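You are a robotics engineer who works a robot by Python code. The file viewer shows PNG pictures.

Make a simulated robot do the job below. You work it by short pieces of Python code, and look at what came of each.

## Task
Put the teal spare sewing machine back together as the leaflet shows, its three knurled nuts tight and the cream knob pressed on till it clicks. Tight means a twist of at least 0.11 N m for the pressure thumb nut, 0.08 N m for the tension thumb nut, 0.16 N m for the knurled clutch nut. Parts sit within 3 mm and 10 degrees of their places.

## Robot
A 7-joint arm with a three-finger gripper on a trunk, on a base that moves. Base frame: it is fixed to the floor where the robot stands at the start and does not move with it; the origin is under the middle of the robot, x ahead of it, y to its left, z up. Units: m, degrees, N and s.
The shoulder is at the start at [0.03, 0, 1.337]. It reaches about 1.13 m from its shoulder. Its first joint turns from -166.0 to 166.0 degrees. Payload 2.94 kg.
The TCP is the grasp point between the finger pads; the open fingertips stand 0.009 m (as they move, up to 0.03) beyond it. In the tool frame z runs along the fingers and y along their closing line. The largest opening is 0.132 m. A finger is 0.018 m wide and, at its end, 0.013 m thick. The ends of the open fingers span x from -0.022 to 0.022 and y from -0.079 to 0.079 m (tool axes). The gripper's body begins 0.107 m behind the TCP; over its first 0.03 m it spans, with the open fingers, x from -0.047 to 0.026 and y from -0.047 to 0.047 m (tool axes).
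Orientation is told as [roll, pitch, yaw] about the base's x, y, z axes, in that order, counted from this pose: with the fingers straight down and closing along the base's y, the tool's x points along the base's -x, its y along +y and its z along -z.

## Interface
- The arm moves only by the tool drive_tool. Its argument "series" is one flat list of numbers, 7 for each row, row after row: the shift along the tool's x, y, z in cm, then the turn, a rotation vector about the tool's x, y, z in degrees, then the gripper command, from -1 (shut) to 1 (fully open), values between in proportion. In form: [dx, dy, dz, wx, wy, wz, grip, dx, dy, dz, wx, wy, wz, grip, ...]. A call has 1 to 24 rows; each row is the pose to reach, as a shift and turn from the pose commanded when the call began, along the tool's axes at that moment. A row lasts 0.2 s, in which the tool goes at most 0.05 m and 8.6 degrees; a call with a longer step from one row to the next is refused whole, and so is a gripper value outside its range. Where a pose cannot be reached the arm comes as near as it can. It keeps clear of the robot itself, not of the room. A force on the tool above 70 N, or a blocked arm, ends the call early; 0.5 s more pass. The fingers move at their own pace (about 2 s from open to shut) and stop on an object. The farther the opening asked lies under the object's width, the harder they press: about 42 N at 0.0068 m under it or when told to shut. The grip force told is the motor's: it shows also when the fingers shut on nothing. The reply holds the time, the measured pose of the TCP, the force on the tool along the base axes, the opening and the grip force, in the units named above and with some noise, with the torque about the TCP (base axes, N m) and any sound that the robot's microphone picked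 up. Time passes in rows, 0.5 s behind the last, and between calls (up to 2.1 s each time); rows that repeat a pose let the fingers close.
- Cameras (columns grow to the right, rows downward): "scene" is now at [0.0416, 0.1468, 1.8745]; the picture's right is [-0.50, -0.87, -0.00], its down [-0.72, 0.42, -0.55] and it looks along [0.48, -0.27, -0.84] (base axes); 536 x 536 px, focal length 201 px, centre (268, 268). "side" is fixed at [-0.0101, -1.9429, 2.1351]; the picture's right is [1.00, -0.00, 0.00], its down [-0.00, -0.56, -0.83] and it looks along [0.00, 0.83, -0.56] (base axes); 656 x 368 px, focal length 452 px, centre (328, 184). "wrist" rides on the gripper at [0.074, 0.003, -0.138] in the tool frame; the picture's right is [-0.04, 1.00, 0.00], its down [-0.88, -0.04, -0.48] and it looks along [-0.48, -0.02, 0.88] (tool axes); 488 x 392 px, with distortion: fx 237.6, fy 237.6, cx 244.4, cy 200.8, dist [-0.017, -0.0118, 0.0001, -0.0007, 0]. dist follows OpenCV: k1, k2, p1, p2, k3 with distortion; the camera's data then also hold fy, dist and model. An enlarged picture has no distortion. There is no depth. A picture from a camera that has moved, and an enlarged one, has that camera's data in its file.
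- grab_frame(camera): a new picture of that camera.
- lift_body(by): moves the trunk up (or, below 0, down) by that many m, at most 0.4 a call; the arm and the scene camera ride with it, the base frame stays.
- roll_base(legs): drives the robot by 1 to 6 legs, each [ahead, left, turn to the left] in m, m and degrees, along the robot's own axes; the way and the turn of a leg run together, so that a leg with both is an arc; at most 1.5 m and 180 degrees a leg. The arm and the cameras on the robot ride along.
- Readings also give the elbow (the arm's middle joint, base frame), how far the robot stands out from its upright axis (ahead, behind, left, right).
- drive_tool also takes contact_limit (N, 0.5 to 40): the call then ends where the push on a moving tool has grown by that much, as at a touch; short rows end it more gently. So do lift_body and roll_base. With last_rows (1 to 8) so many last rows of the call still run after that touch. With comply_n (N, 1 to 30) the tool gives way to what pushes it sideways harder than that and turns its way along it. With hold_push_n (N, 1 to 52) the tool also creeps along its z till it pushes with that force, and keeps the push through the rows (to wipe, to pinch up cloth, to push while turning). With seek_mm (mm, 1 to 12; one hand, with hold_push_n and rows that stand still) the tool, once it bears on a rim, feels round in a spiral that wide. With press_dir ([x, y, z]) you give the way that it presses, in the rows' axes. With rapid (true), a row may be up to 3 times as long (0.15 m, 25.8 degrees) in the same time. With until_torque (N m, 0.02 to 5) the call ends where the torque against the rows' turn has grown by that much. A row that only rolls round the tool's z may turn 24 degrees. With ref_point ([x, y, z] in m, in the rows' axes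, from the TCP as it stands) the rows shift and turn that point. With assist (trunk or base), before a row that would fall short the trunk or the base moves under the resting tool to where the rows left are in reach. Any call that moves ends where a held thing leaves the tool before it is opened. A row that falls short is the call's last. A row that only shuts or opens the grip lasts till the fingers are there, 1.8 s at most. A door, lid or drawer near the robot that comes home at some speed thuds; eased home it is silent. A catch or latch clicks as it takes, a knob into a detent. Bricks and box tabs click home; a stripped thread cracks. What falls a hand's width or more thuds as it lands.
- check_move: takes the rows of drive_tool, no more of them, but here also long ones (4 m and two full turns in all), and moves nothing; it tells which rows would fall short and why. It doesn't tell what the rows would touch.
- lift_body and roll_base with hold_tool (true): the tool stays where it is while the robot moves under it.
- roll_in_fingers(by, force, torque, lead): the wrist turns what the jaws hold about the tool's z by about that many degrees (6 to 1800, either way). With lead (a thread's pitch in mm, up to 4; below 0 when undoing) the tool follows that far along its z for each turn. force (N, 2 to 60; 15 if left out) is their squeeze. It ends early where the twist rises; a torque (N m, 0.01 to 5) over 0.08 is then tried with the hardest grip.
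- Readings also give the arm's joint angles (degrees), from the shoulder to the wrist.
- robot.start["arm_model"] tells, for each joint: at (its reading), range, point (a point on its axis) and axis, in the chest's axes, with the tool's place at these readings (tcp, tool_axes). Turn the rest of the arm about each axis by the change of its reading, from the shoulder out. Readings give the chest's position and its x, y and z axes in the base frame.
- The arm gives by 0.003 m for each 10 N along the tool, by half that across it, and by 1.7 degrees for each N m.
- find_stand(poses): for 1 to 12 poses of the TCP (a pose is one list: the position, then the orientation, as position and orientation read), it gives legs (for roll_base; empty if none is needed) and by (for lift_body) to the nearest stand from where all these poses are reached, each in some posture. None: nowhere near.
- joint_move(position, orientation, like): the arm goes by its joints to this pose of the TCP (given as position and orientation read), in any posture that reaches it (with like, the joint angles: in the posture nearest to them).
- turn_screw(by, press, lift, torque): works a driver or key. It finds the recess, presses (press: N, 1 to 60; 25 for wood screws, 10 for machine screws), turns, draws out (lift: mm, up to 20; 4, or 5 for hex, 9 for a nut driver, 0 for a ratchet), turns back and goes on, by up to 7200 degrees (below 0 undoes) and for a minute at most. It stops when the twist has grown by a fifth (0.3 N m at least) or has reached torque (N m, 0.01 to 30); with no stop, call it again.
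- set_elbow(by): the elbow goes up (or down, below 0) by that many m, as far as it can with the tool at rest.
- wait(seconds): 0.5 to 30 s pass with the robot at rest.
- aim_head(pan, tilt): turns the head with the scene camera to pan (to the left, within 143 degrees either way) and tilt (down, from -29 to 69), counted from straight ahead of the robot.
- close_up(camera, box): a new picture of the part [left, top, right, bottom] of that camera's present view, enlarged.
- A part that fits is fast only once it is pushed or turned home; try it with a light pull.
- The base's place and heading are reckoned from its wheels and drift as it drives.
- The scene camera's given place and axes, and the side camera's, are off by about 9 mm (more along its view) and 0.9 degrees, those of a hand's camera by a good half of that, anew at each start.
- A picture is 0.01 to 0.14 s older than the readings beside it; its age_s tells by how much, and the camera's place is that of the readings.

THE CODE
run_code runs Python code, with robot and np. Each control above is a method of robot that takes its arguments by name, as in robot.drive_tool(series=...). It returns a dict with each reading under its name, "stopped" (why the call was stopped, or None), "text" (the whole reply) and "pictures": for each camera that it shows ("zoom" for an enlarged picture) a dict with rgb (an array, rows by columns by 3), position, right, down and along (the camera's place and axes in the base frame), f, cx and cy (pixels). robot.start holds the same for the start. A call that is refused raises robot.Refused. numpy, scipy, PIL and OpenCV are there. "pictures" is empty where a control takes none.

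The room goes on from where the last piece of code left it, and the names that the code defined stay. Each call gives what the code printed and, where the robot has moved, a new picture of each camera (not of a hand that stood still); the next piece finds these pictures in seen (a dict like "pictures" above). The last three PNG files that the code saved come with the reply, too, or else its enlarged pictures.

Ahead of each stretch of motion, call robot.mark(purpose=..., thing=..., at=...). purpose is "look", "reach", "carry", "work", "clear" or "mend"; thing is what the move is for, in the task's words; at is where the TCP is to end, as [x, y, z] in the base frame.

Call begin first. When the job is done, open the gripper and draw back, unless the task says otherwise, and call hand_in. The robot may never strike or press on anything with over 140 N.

Request:
begin()

```text
The code runs in /workdir/runs/start0.
time: 0.0
position: [0.2683, -0.4513, 1.1254]
orientation: [0.0, 0.1, 0.0]
contact_force: [0.4, 0.0, 0.3]
ft_torque: [0.01, 0.03, 0.0]
opening: 0.1323
grasp_force: 0.1
joint angles: [62.1, 9.3, 33.2, 99.3, 0.0, 38.2, -62.2]
elbow: [0.1305, -0.189, 1.6976]
trunk travel left (down, up): [-0.401, 0.139]
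robot x, y, heading: [-0.0, -0.0003, 0.3]
stands out: [0.331, 0.27, 0.27, 0.539]
chest position: [0.0024, -0.004, 1.3349]
chest axes: [[1.0, 0.0, -0.0023], [0.0, 1.0, 0.0024], [0.0023, -0.0024, 1.0]]
head pan, tilt: [-29.9, 56.5]
at 0 s; pictures: scene, wrist, side
```

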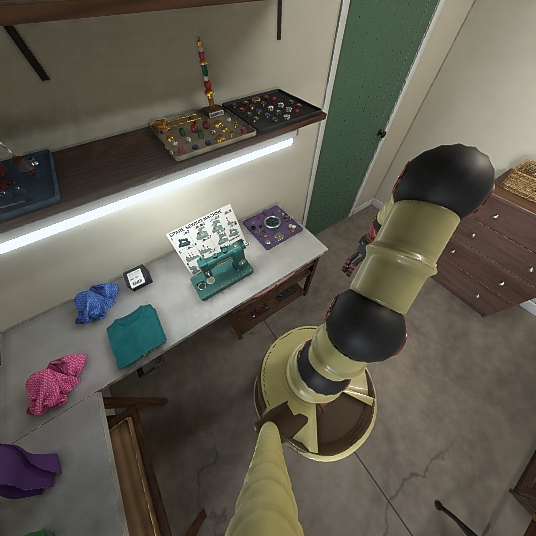

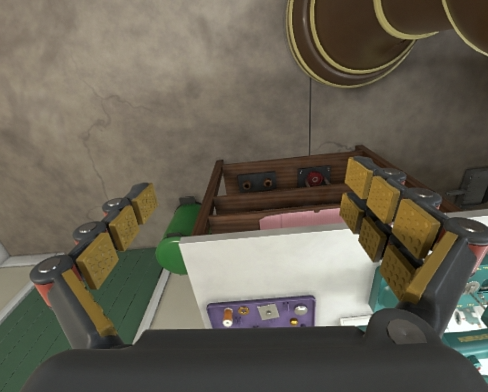

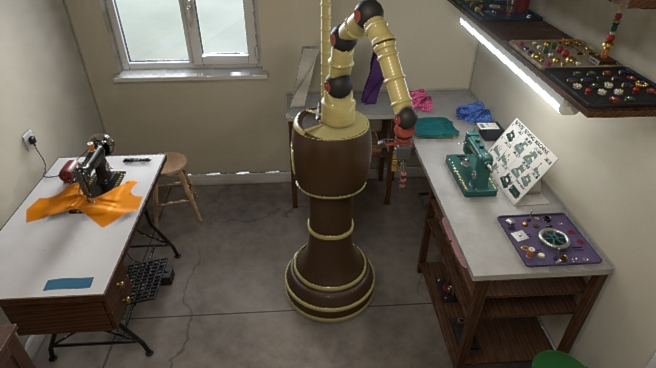

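```python
from PIL import Image
import cv2, json
print(robot.start.keys())
print(robot.start['arm_model'])
for k,v in robot.start['pictures'].items():
    print(k,{a:b for a,b in v.items() if a!='rgb'})
def save(p,name,scale=1):
    im=Image.fromarray(p['rgb'])
    if scale!=1: im=im.resize((int(im.width*scale),int(im.height*scale)),Image.LANCZOS)
    im.save(name)
r=robot.close_up(camera='scene',box=[160,195,255,290]);print(r['text']);z1=r['pictures']['zoom'];save(z1,'a.png',2)
r=robot.close_up(camera='scene',box=[230,185,320,275]);z2=r['pictures']['zoom'];save(z2,'b.png',2)
r=robot.close_up(camera='side',box=[485,205,610,275]);z3=r['pictures']['zoom'];save(z3,'c.png',2)
print({a:b for a,b in z1.items() if a!='rgb'},z1['rgb'].shape)
```

```text
dict_keys(['stopped', 'text', 'time', 'position', 'orientation', 'contact_force', 'ft_torque', 'opening', 'grasp_force', 'joint angles', 'elbow', 'trunk travel left (down, up)', 'robot x, y, heading', 'stands out', 'chest position', 'chest axes', 'head pan, tilt', 'pictures', 'arm_model'])
{'at': [62.13, 9.26, 33.15, 99.29, 0.04, 38.18, -62.17], 'range': [[-164.0, 164.0], [-84.0, 118.0], [-26.0, 95.0], [2.0, 147.0], [-164.0, 164.0], [-115.0, 115.0], [-172.0, 172.0]], 'point': [[0.0273, 0.0028, -0.1769], [0.0269, 0.0032, 0.0011], [0.0432, -0.028, 0.2219], [0.1278, -0.1882, 0.3595], [0.1815, -0.2896, 0.282], [0.2633, -0.4438, 0.0622], [0.2636, -0.4441, -0.0078]], 'axis': [[0.0023, -0.0024, -1.0], [0.884, 0.4675, 0.0009], [0.884, 0.4675, 0.0009], [0.884, 0.4675, 0.0009], [0.2915, -0.5497, -0.7829], [0.8842, 0.467, 0.0013], [0.0035, -0.0039, -1.0]], 'slides': [False, False, False, False, False, False, False], 'tcp': [0.2643, -0.4449, -0.2058], 'tool_axes': [[-1.0, -0.0001, -0.0035], [-0.0001, 1.0, -0.0039], [0.0035, -0.0039, -1.0]]}
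scene {'position': array([0.0416, 0.1468, 1.8745]), 'right': array([-0.499 , -0.8666, -0.0009]), 'down': array([-0.7236,  0.4173, -0.5498]), 'along': array([ 0.4769, -0.2737, -0.8353]), 'f': 201.3, 'cx': 268.0, 'cy': 268.0, 'age_s': 0.02}
wrist {'position': array([ 0.1954, -0.4482,  1.2636]), 'right': array([0.0423, 0.9991, 0.0013]), 'down': array([ 0.8791, -0.0379,  0.4751]), 'along': array([ 0.4748, -0.019 , -0.8799]), 'f': 237.6, 'cx': 244.4, 'cy': 200.8, 'fy': 237.6, 'dist': array([-0.017 , -0.0118,  0.0001, -0.0007,  0.    ]), 'model': 'radial', 'age_s': 0.046}
side {'position': array([-0.0101, -1.9429,  2.1351]), 'right': array([ 1.    , -0.0033,  0.    ]), 'down': array([-0.0018, -0.564 , -0.8258]), 'along': array([ 0.0027,  0.8257, -0.564 ]), 'f': 452.3, 'cx': 328.0, 'cy': 184.0, 'age_s': 0.086}
5.64 times; it has an f, cx and cy of its own
{'position': array([0.0416, 0.1468, 1.8745]), 'right': array([-0.499 , -0.8666, -0.0009]), 'down': array([-0.7236,  0.4173, -0.5498]), 'along': array([ 0.4769, -0.2737, -0.8353]), 'f': 1135.8, 'cx': 609.3, 'cy': 411.9, 'age_s': 0.02} (536, 536, 3)
at 0 s; pictures: a.png, b.png, c.png
```

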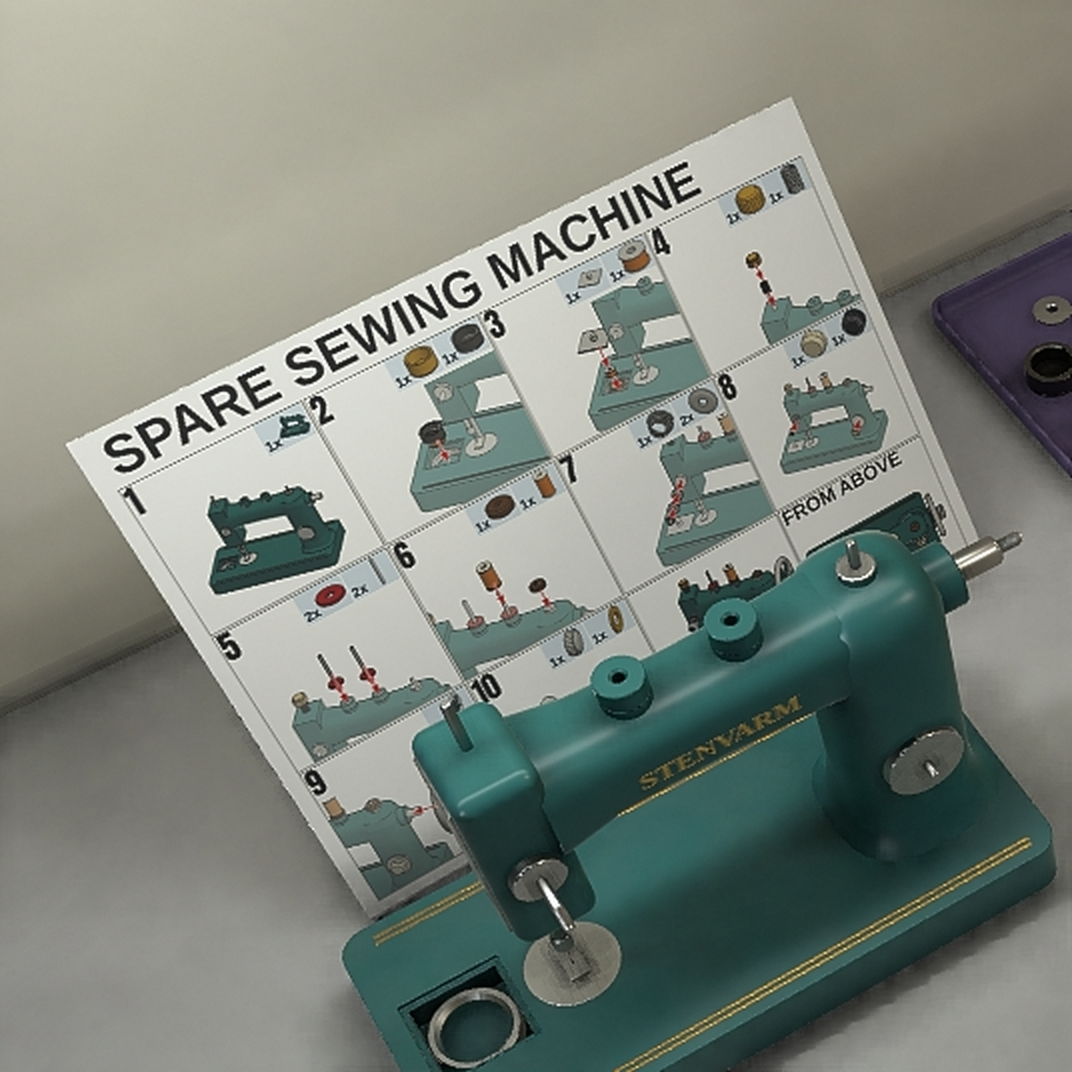

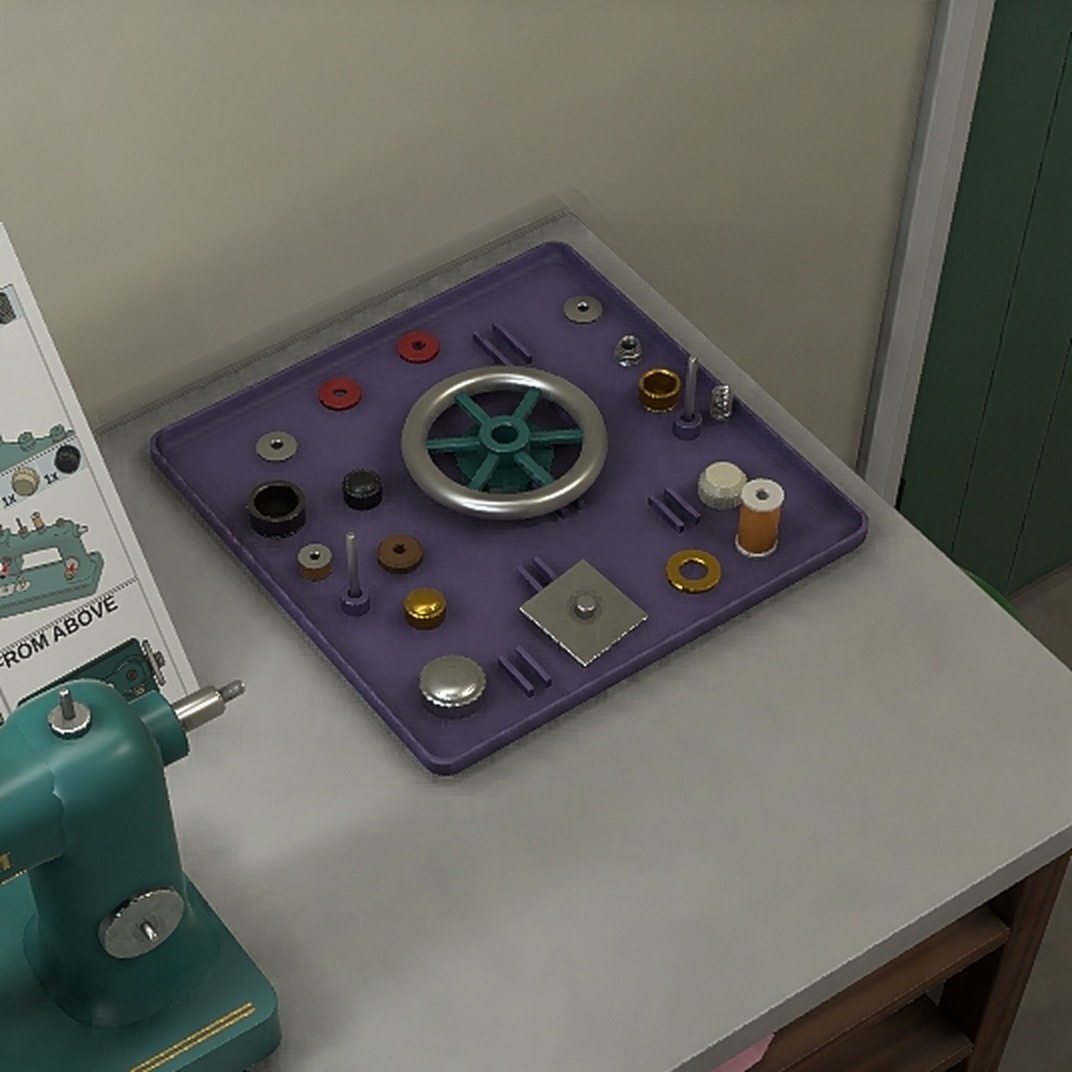

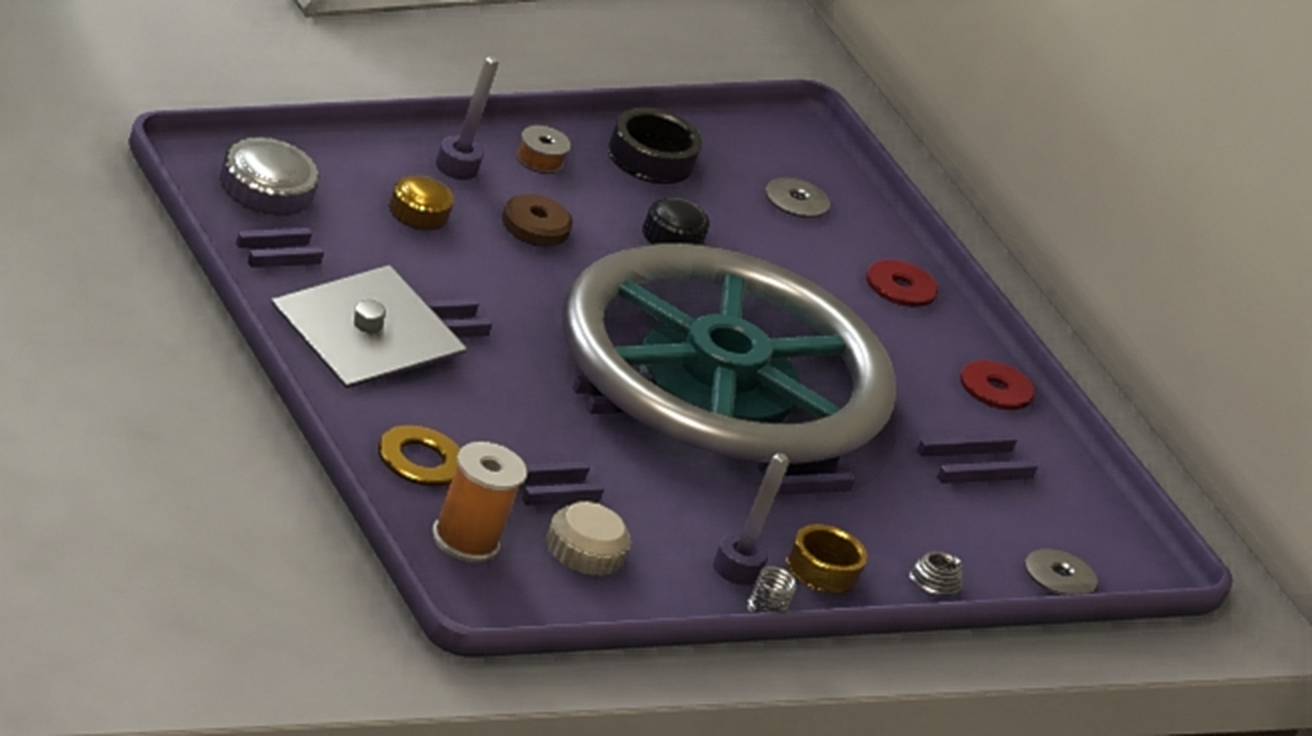

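```python
r=robot.close_up(camera='side',box=[470,112,570,208]);print(r['text']);z=r['pictures']['zoom'];print(z['rgb'].shape);save(z,'a.png',3)
r=robot.close_up(camera='side',box=[425,125,535,200]);print(r['text']);z=r['pictures']['zoom'];zs_m=z;save(z,'b.png',2.5)
r=robot.close_up(camera='scene',box=[180,222,270,312]);print(r['text']);z=r['pictures']['zoom'];zc_m=z;save(z,'c.png',2.5)
```

```text
3.83 times; it has an f, cx and cy of its own
(368, 656, 3)
4.91 times; it has an f, cx and cy of its own
5.96 times; it has an f, cx and cy of its own
at 0 s; pictures: a.png, b.png, c.png
```

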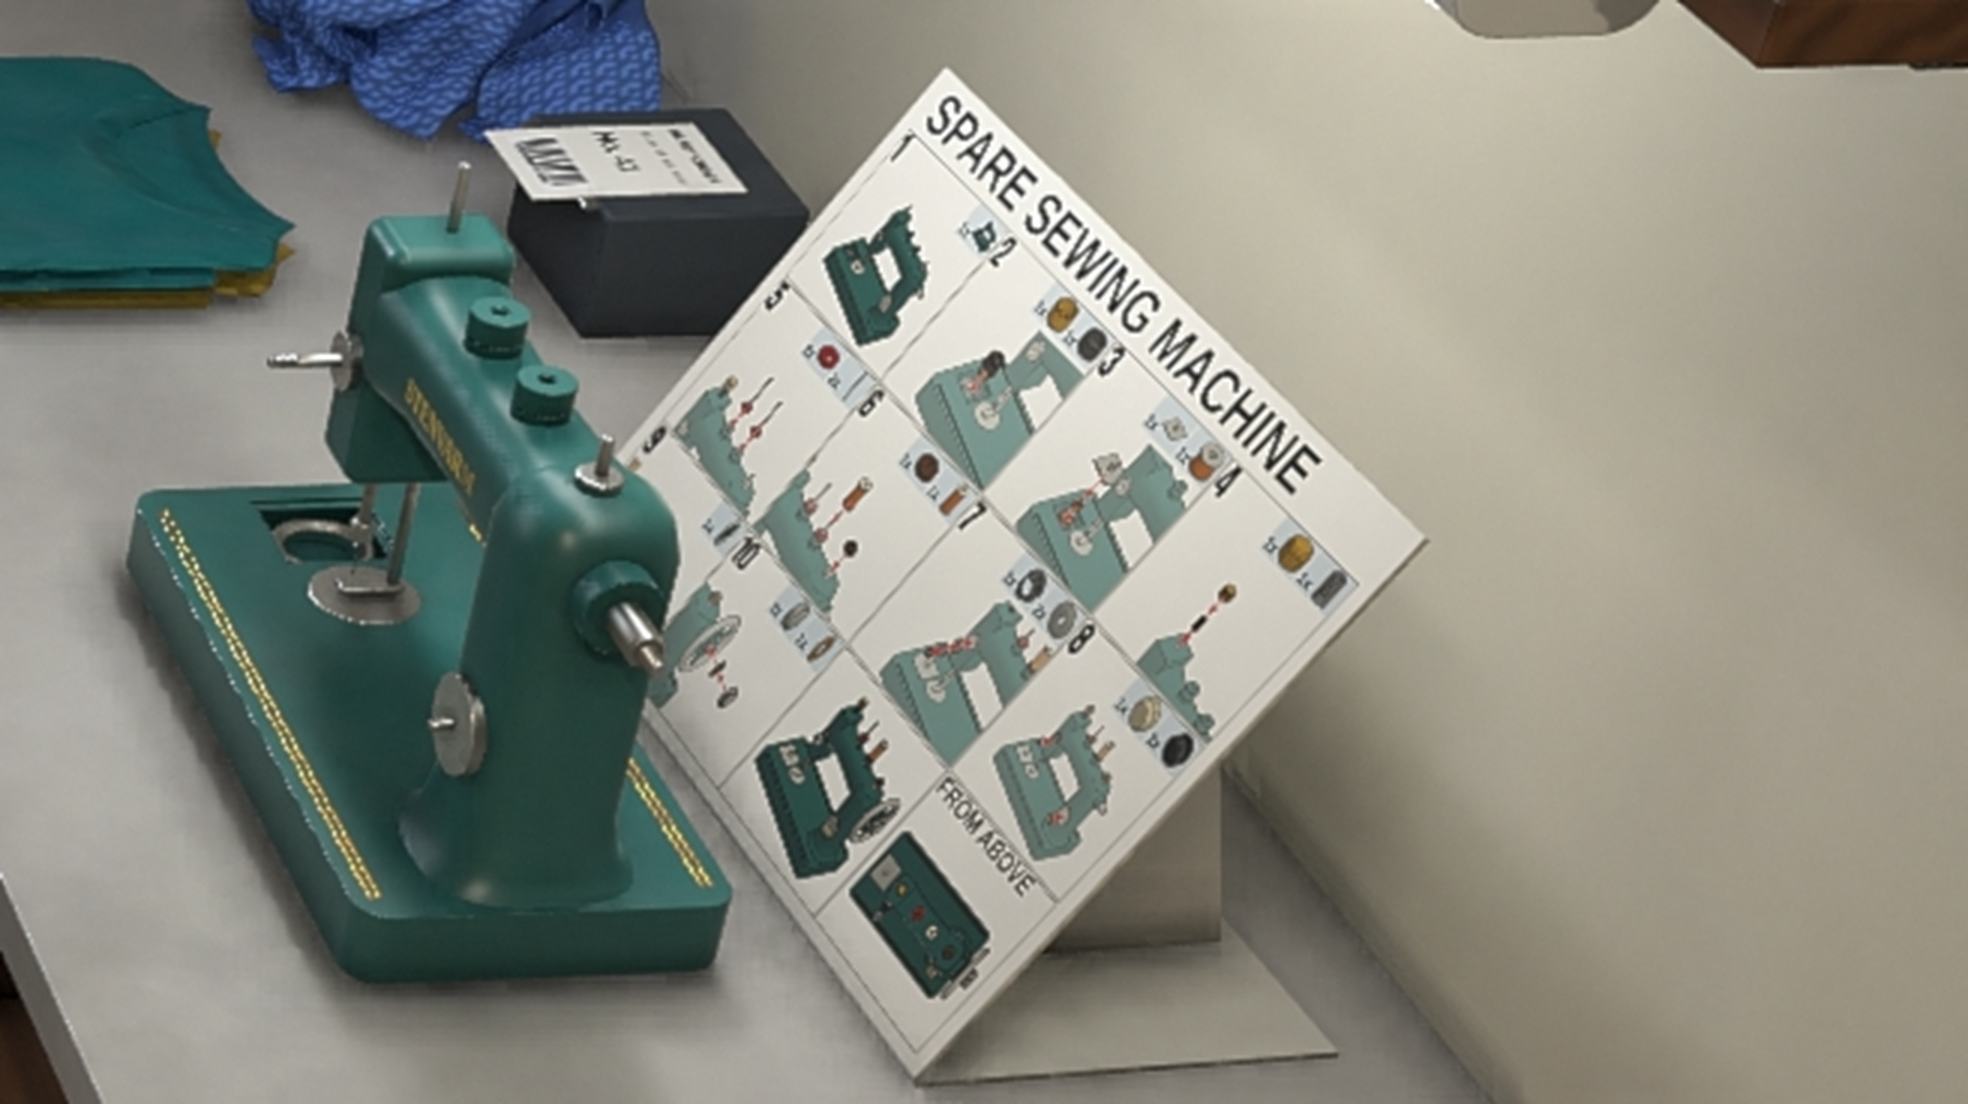

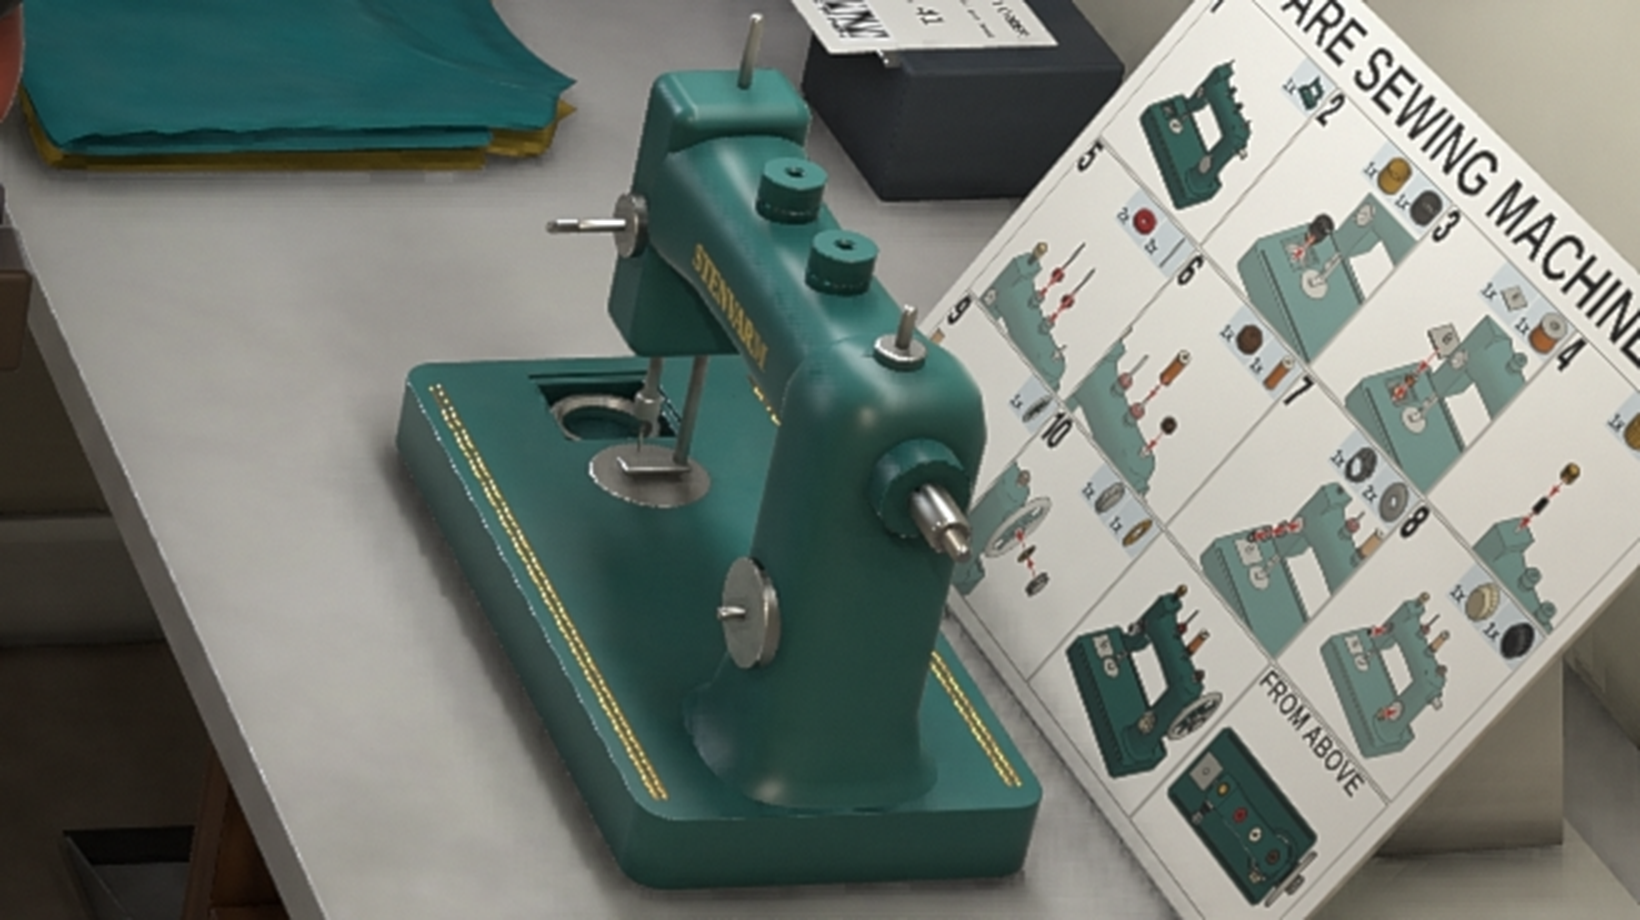

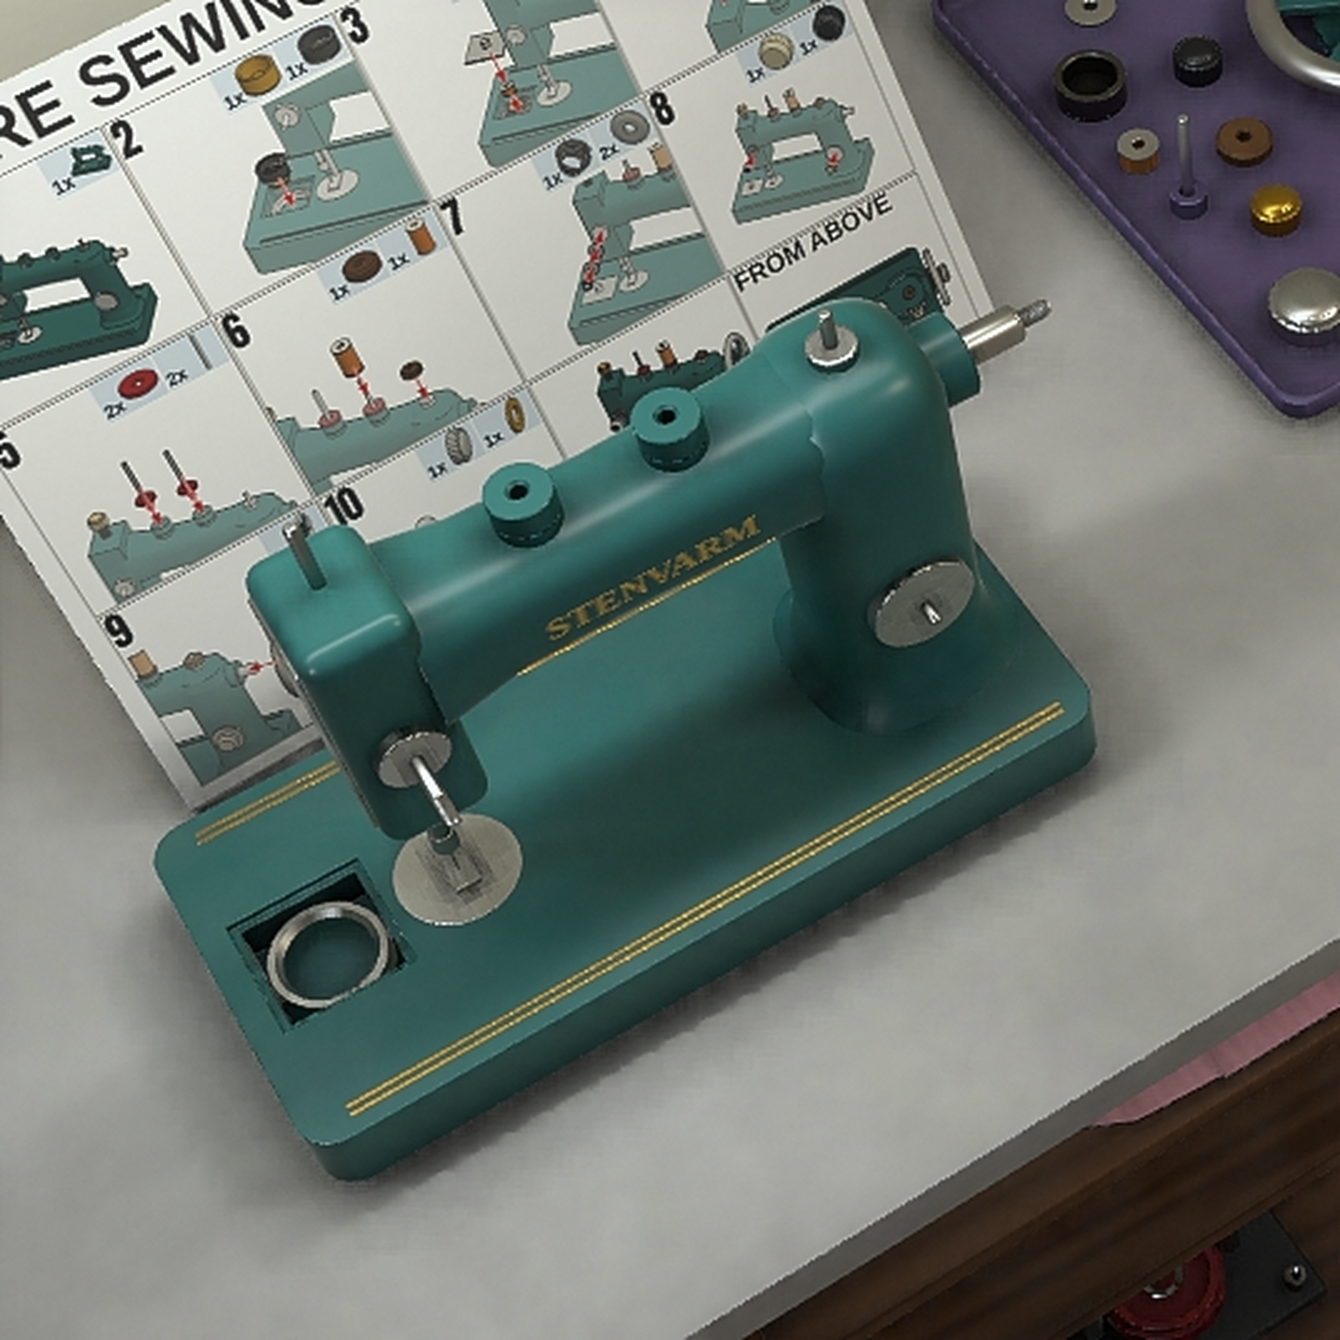

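```python
import time
def ray(p,u,v):
    d=p['along']+p['right']*(u-p['cx'])/p['f']+p['down']*(v-p['cy'])/p.get('fy',p['f'])
    return d/np.linalg.norm(d)
def proj(p,X):
    d=np.asarray(X,float)-p['position']
    z=d@p['along']
    return np.stack([p['cx']+p['f']*(d@p['right'])/z,p['cy']+p.get('fy',p['f'])*(d@p['down'])/z],-1)
def tri(obs):
    A=np.zeros((3,3));b=np.zeros(3)
    for p,u,v in obs:
        d=ray(p,u,v);M=np.eye(3)-np.outer(d,d);A+=M;b+=M@p['position']
    X=np.linalg.solve(A,b)
    res=[np.linalg.norm(np.cross(X-p['position'],ray(p,u,v))) for p,u,v in obs]
    return X,np.round(res,4)
def onz(p,u,v,z):
    d=ray(p,u,v);return p['position']+d*(z-p['position'][2])/d[2]
def zoom(cam,box):
    return robot.close_up(camera=cam,box=[float(b) for b in box])['pictures']['zoom']
zs0=zoom('side',[470,112,570,208])
# leaflet corners
TL=tri([(z1,67/2,442/2),(zs0,946/3,67/3)]);TR=tri([(z1,792/2,97/2),(zs0,1428/3,541/3)])
print(TL,TR)
print(onz(zs0,917/3,1083/3,0.76),onz(z1,368/2,918/2,0.76))
```

```text
(array([1.00106607, 0.25433768, 1.05256479]), array([0.0111, 0.0111])) (array([ 1.05487803, -0.16038873,  1.04956689]), array([0.0061, 0.0061]))
[ 0.93220619 -0.13056348  0.76      ] [0.86503013 0.23528692 0.76      ]
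at 0 s; pictures: 008_zoom.png
```

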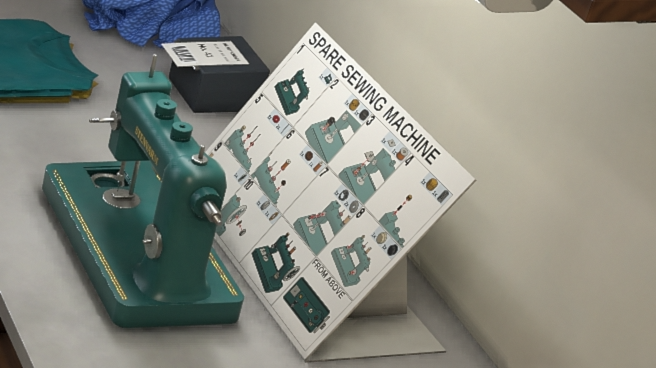

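```python
def zavg(cam,box,n=4):
    ps=[zoom(cam,box) for _ in range(n)]
    p=dict(ps[0]);p['rgb']=np.mean([q['rgb'].astype(float) for q in ps],0).round().astype(np.uint8);return p
def rect(p,src,W,H):
    M=cv2.getPerspectiveTransform(np.float32(src),np.float32([[0,0],[W,0],[W,H],[0,H]]))
    return cv2.warpPerspective(p['rgb'],M,(W,H),flags=cv2.INTER_CUBIC)
def topx(pa,pb,uv): # same camera, different zoom
    uv=np.array(uv,float);return (uv-[pa['cx'],pa['cy']])/pa['f']*pb['f']+[pb['cx'],pb['cy']]
zl=zavg('scene',[163,195,252,284])
src=topx(z1,zl,np.array([[67,442],[792,97],[990,575],[368,918]])/2)
Image.fromarray(rect(zl,src,1680,1300)).save('a.png')
srcs=np.array([[946,67],[1428,541],[917,1083],[545,565]])/3
za=zavg('side',[470,112,579,173]);zb=zavg('side',[470,150,579,211])
A=rect(za,topx(zs0,za,srcs),1680,1300);B=rect(zb,topx(zs0,zb,srcs),1680,1300)
C=np.where((B.sum(2)>0)[...,None]&(cv2.erode((B.sum(2)>0).astype(np.uint8),np.ones((15,15)))>0)[...,None],B,A)
Image.fromarray(C).save('b.png')
```

```text
at 0 s; pictures: a.png, b.png
```

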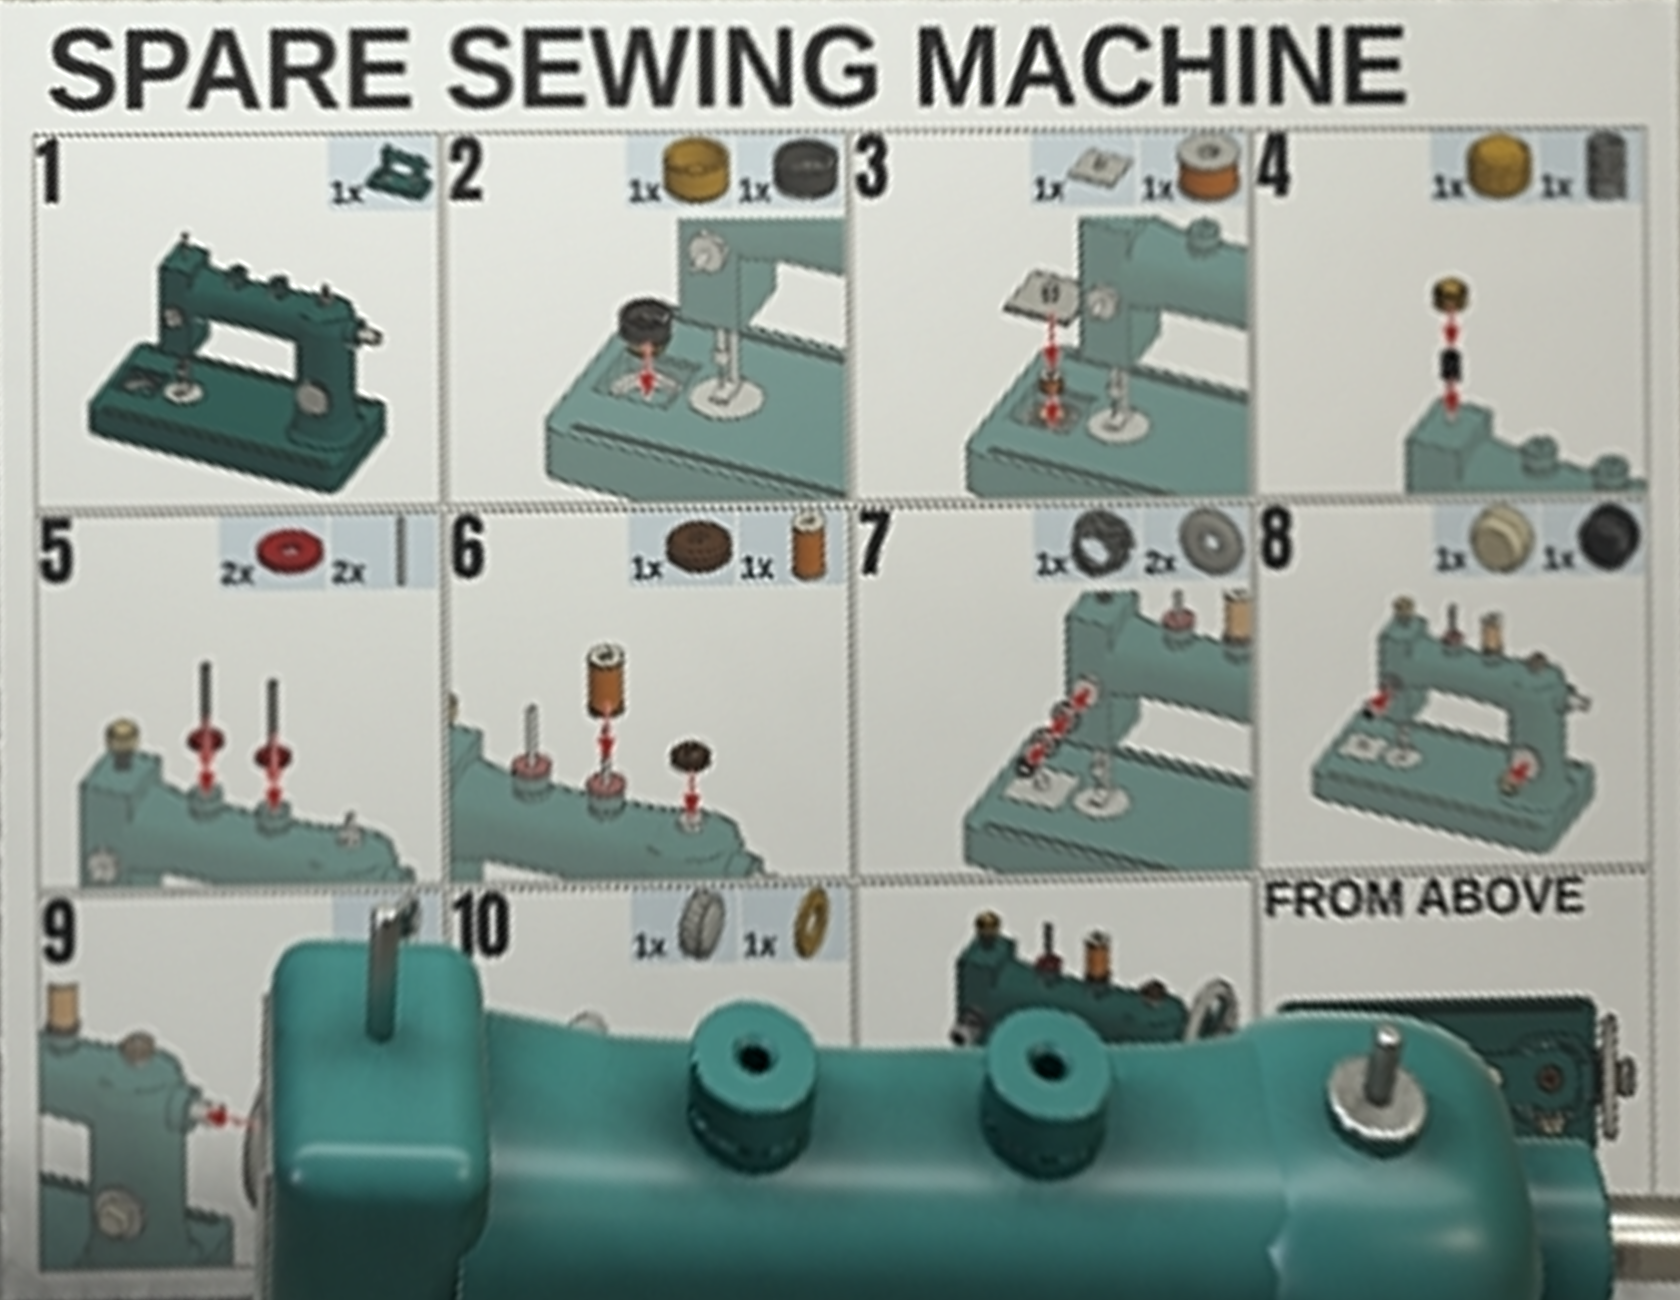

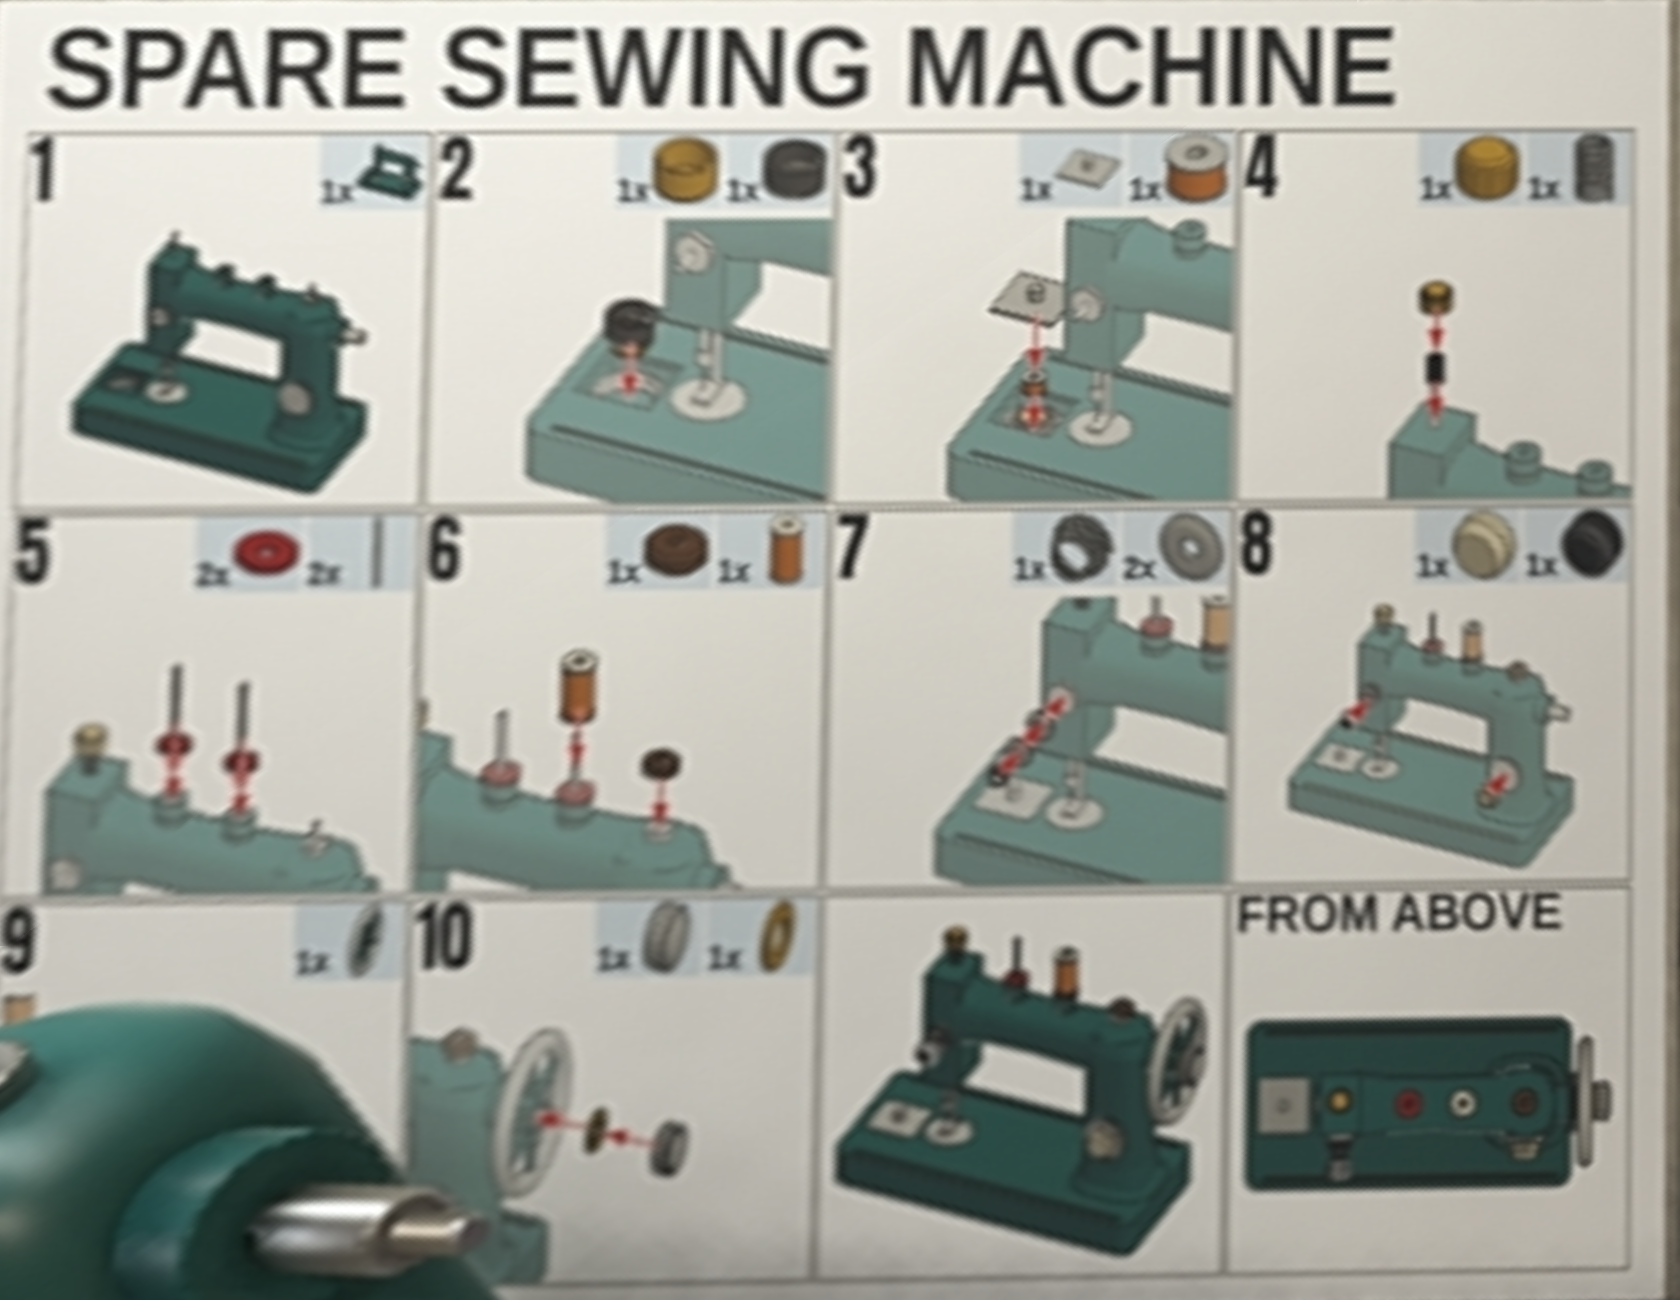

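```python
from scipy.spatial.transform import Rotation as Rot
from scipy.optimize import least_squares
np.set_printoptions(precision=4,suppress=True,linewidth=150)
O={}
def add(n,p,u,v,s): O.setdefault(n,[]).append((p,(u+0.5)/s-0.5,(v+0.5)/s-0.5))
for n,a,b in [('pstud',(295,527),(756,17)),('boss1',(517,488),(793,172)),('boss2',(666,415),(845,245)),('wpin',(826,314),(909,308)),('shaft',(1047,307),(962,547)),('tstud',(452,821),(549,227)),('kshaft',(935,617),(719,612)),('tbase',(416,762),(627,226)),('ring',(329,953),(601,418)),('nplate',(458,868),(650,474))]:
    add(n,zc_m,*a,2.5);add(n,zs_m,*b,2.5)
for n,a,b in [('discA',(583,307),(1062,569)),('red1',(418,346),(998,382)),('red2',(340,393),(902,281)),('discB',(277,445),(799,195)),('bcup',(276,499),(656,133)),('bobbin',(314,555),(546,139)),('pin1',(351,535),(491,61)),('tyre',(400,549),(539,212)),('pnut',(425,602),(423,192)),('cnut',(452,678),(270,163)),('tnut',(362,482),(678,213)),('wheel',(506,432),(732,338)),('plate',(585,600),(370,309)),('washer',(693,569),(423,452)),('spool',(762,494),(491,464)),('knob',(722,477),(591,524)),('pin2',(694,357),(781,457)),('case',(660,382),(829,545)),('pspring',(724,391),(778,577)),('tspring',(629,343),(941,560)),('pc1',(583,560),(465,349)),('pc2',(648,618),(347,383)),('pc3',(586,665),(272,299)),('pc4',(520,609),(390,265))]:
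    add(n,z2,*a,2);add(n,z3,*b,2)
add('TL',z1,67,442,2);add('TL',zs0,946,67,3);add('TR',z1,792,97,2);add('TR',zs0,1428,541,3)
def adj(p,x):
    q=dict(p);R=Rot.from_rotvec(x[3:]).as_matrix()
    q['position']=p['position']+x[:3]
    for k in('right','down','along'):q[k]=R@p[k]
    return q
names=list(O)
flat=['discA','red1','red2','discB','washer']
def res(x):
    r=[]
    P={}
    for n in names:
        ob=[(adj(O[n][0][0],x[:6]),)+O[n][0][1:],(adj(O[n][1][0],x[6:12]),)+O[n][1][1:]]
        d0=ray(*ob[0]);d1=ray(*ob[1]);nn=np.cross(d0,d1);nn/=np.linalg.norm(nn)
        r.append(nn@(ob[0][0]['position']-ob[1][0]['position'])/0.001)
        P[n]=tri(ob)[0]
    zf=np.array([P[n][2] for n in flat]);r+=list((zf-zf.mean())/0.001)
    r+=[(P['boss1'][2]-P['boss2'][2])/0.001,(P['TL'][2]-P['TR'][2])/0.001]
    r+=list(x[:3]/0.006)+list(x[3:6]/0.009)+list(x[6:9]/0.006)+list(x[9:]/0.009)
    res.P=P
    return np.array(r)
s=least_squares(res,np.zeros(12));print(s.x,np.round(res(s.x),1));xfix=s.x.copy();P0=res.P
for n in names:print(n,P0[n])
```

```text
[-0.0004 -0.0006 -0.0007  0.0079 -0.0021 -0.008   0.0004  0.0006  0.0007 -0.0116 -0.006   0.0062] [ 0.   1.1 -0.2 -0.  -1.7  1.   1.7 -1.9 -0.  -0.7  0.  -0.5 -0.4 -0.6  1.7  0.1  0.4 -0.2  0.2  0.9 -0.  -0.3  1.7 -0.2  0.5  0.9  0.1  0.5 -0.2
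  0.4 -0.4 -1.8 -0.4 -1.6  0.1 -0.   1.1 -0.  -0.6 -0.6  0.2  0.5  0.7 -0.1 -0.1 -0.1  0.9 -0.2 -0.9  0.1  0.1  0.1 -1.3 -0.7  0.7]
pstud [0.7489 0.145  1.0441]
boss1 [0.7511 0.0699 1.0121]
boss2 [0.7556 0.0101 1.0116]
wpin [ 0.7597 -0.0584  1.0228]
shaft [ 0.7651 -0.148   0.9686]
tstud [0.6783 0.1414 0.9443]
kshaft [ 0.7115 -0.0619  0.8813]
tbase [0.7114 0.1435 0.943 ]
ring [0.74   0.2064 0.8074]
nplate [0.7459 0.1469 0.8149]
discA [ 1.0854 -0.5555  0.7859]
red1 [ 1.1107 -0.443   0.7848]
red2 [ 1.0989 -0.3778  0.7842]
discB [ 1.0782 -0.3203  0.7842]
bcup [ 1.0234 -0.292   0.7968]
bobbin [ 0.9749 -0.2917  0.7922]
pin1 [ 0.9351 -0.2981  0.8414]
tyre [ 0.954  -0.3402  0.7904]
pnut [ 0.9059 -0.3304  0.7932]
cnut [ 0.844  -0.3131  0.7952]
tnut [ 1.0115 -0.3459  0.7951]
wheel [ 0.9936 -0.4399  0.8059]
plate [ 0.8542 -0.4119  0.7968]
washer [ 0.8518 -0.4885  0.7851]
spool [ 0.8529 -0.5359  0.8231]
knob [ 0.899  -0.5408  0.7953]
pin2 [ 0.9559 -0.553   0.8437]
case [ 0.9894 -0.5533  0.7965]
pspring [ 0.9557 -0.5792  0.8037]
tspring [ 1.0333 -0.5581  0.7932]
pc1 [ 0.8881 -0.4314  0.7911]
pc2 [ 0.8351 -0.4445  0.7828]
pc3 [ 0.8211 -0.3918  0.7838]
pc4 [ 0.8745 -0.3778  0.7911]
TL [1.0027 0.2527 1.0411]
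TR [ 1.0549 -0.1643  1.0403]
at 0 s; pictures: none, as the robot has not moved
```

```python
zg=zavg('side',[350,130,459,191],2);
zg2=zavg('side',[340,90,490,200],2)
save(zg2,'a.png',2.5)
w=robot.grab_frame(camera='wrist')['pictures']['wrist'];
zw=zoom('wrist',[320,140,488,340]);save(zw,'b.png',2.5)
zw2=zoom('wrist',[10,160,200,360]);save(zw2,'c.png',2.5)
```

```text
at 0 s; pictures: a.png, b.png, c.png
```

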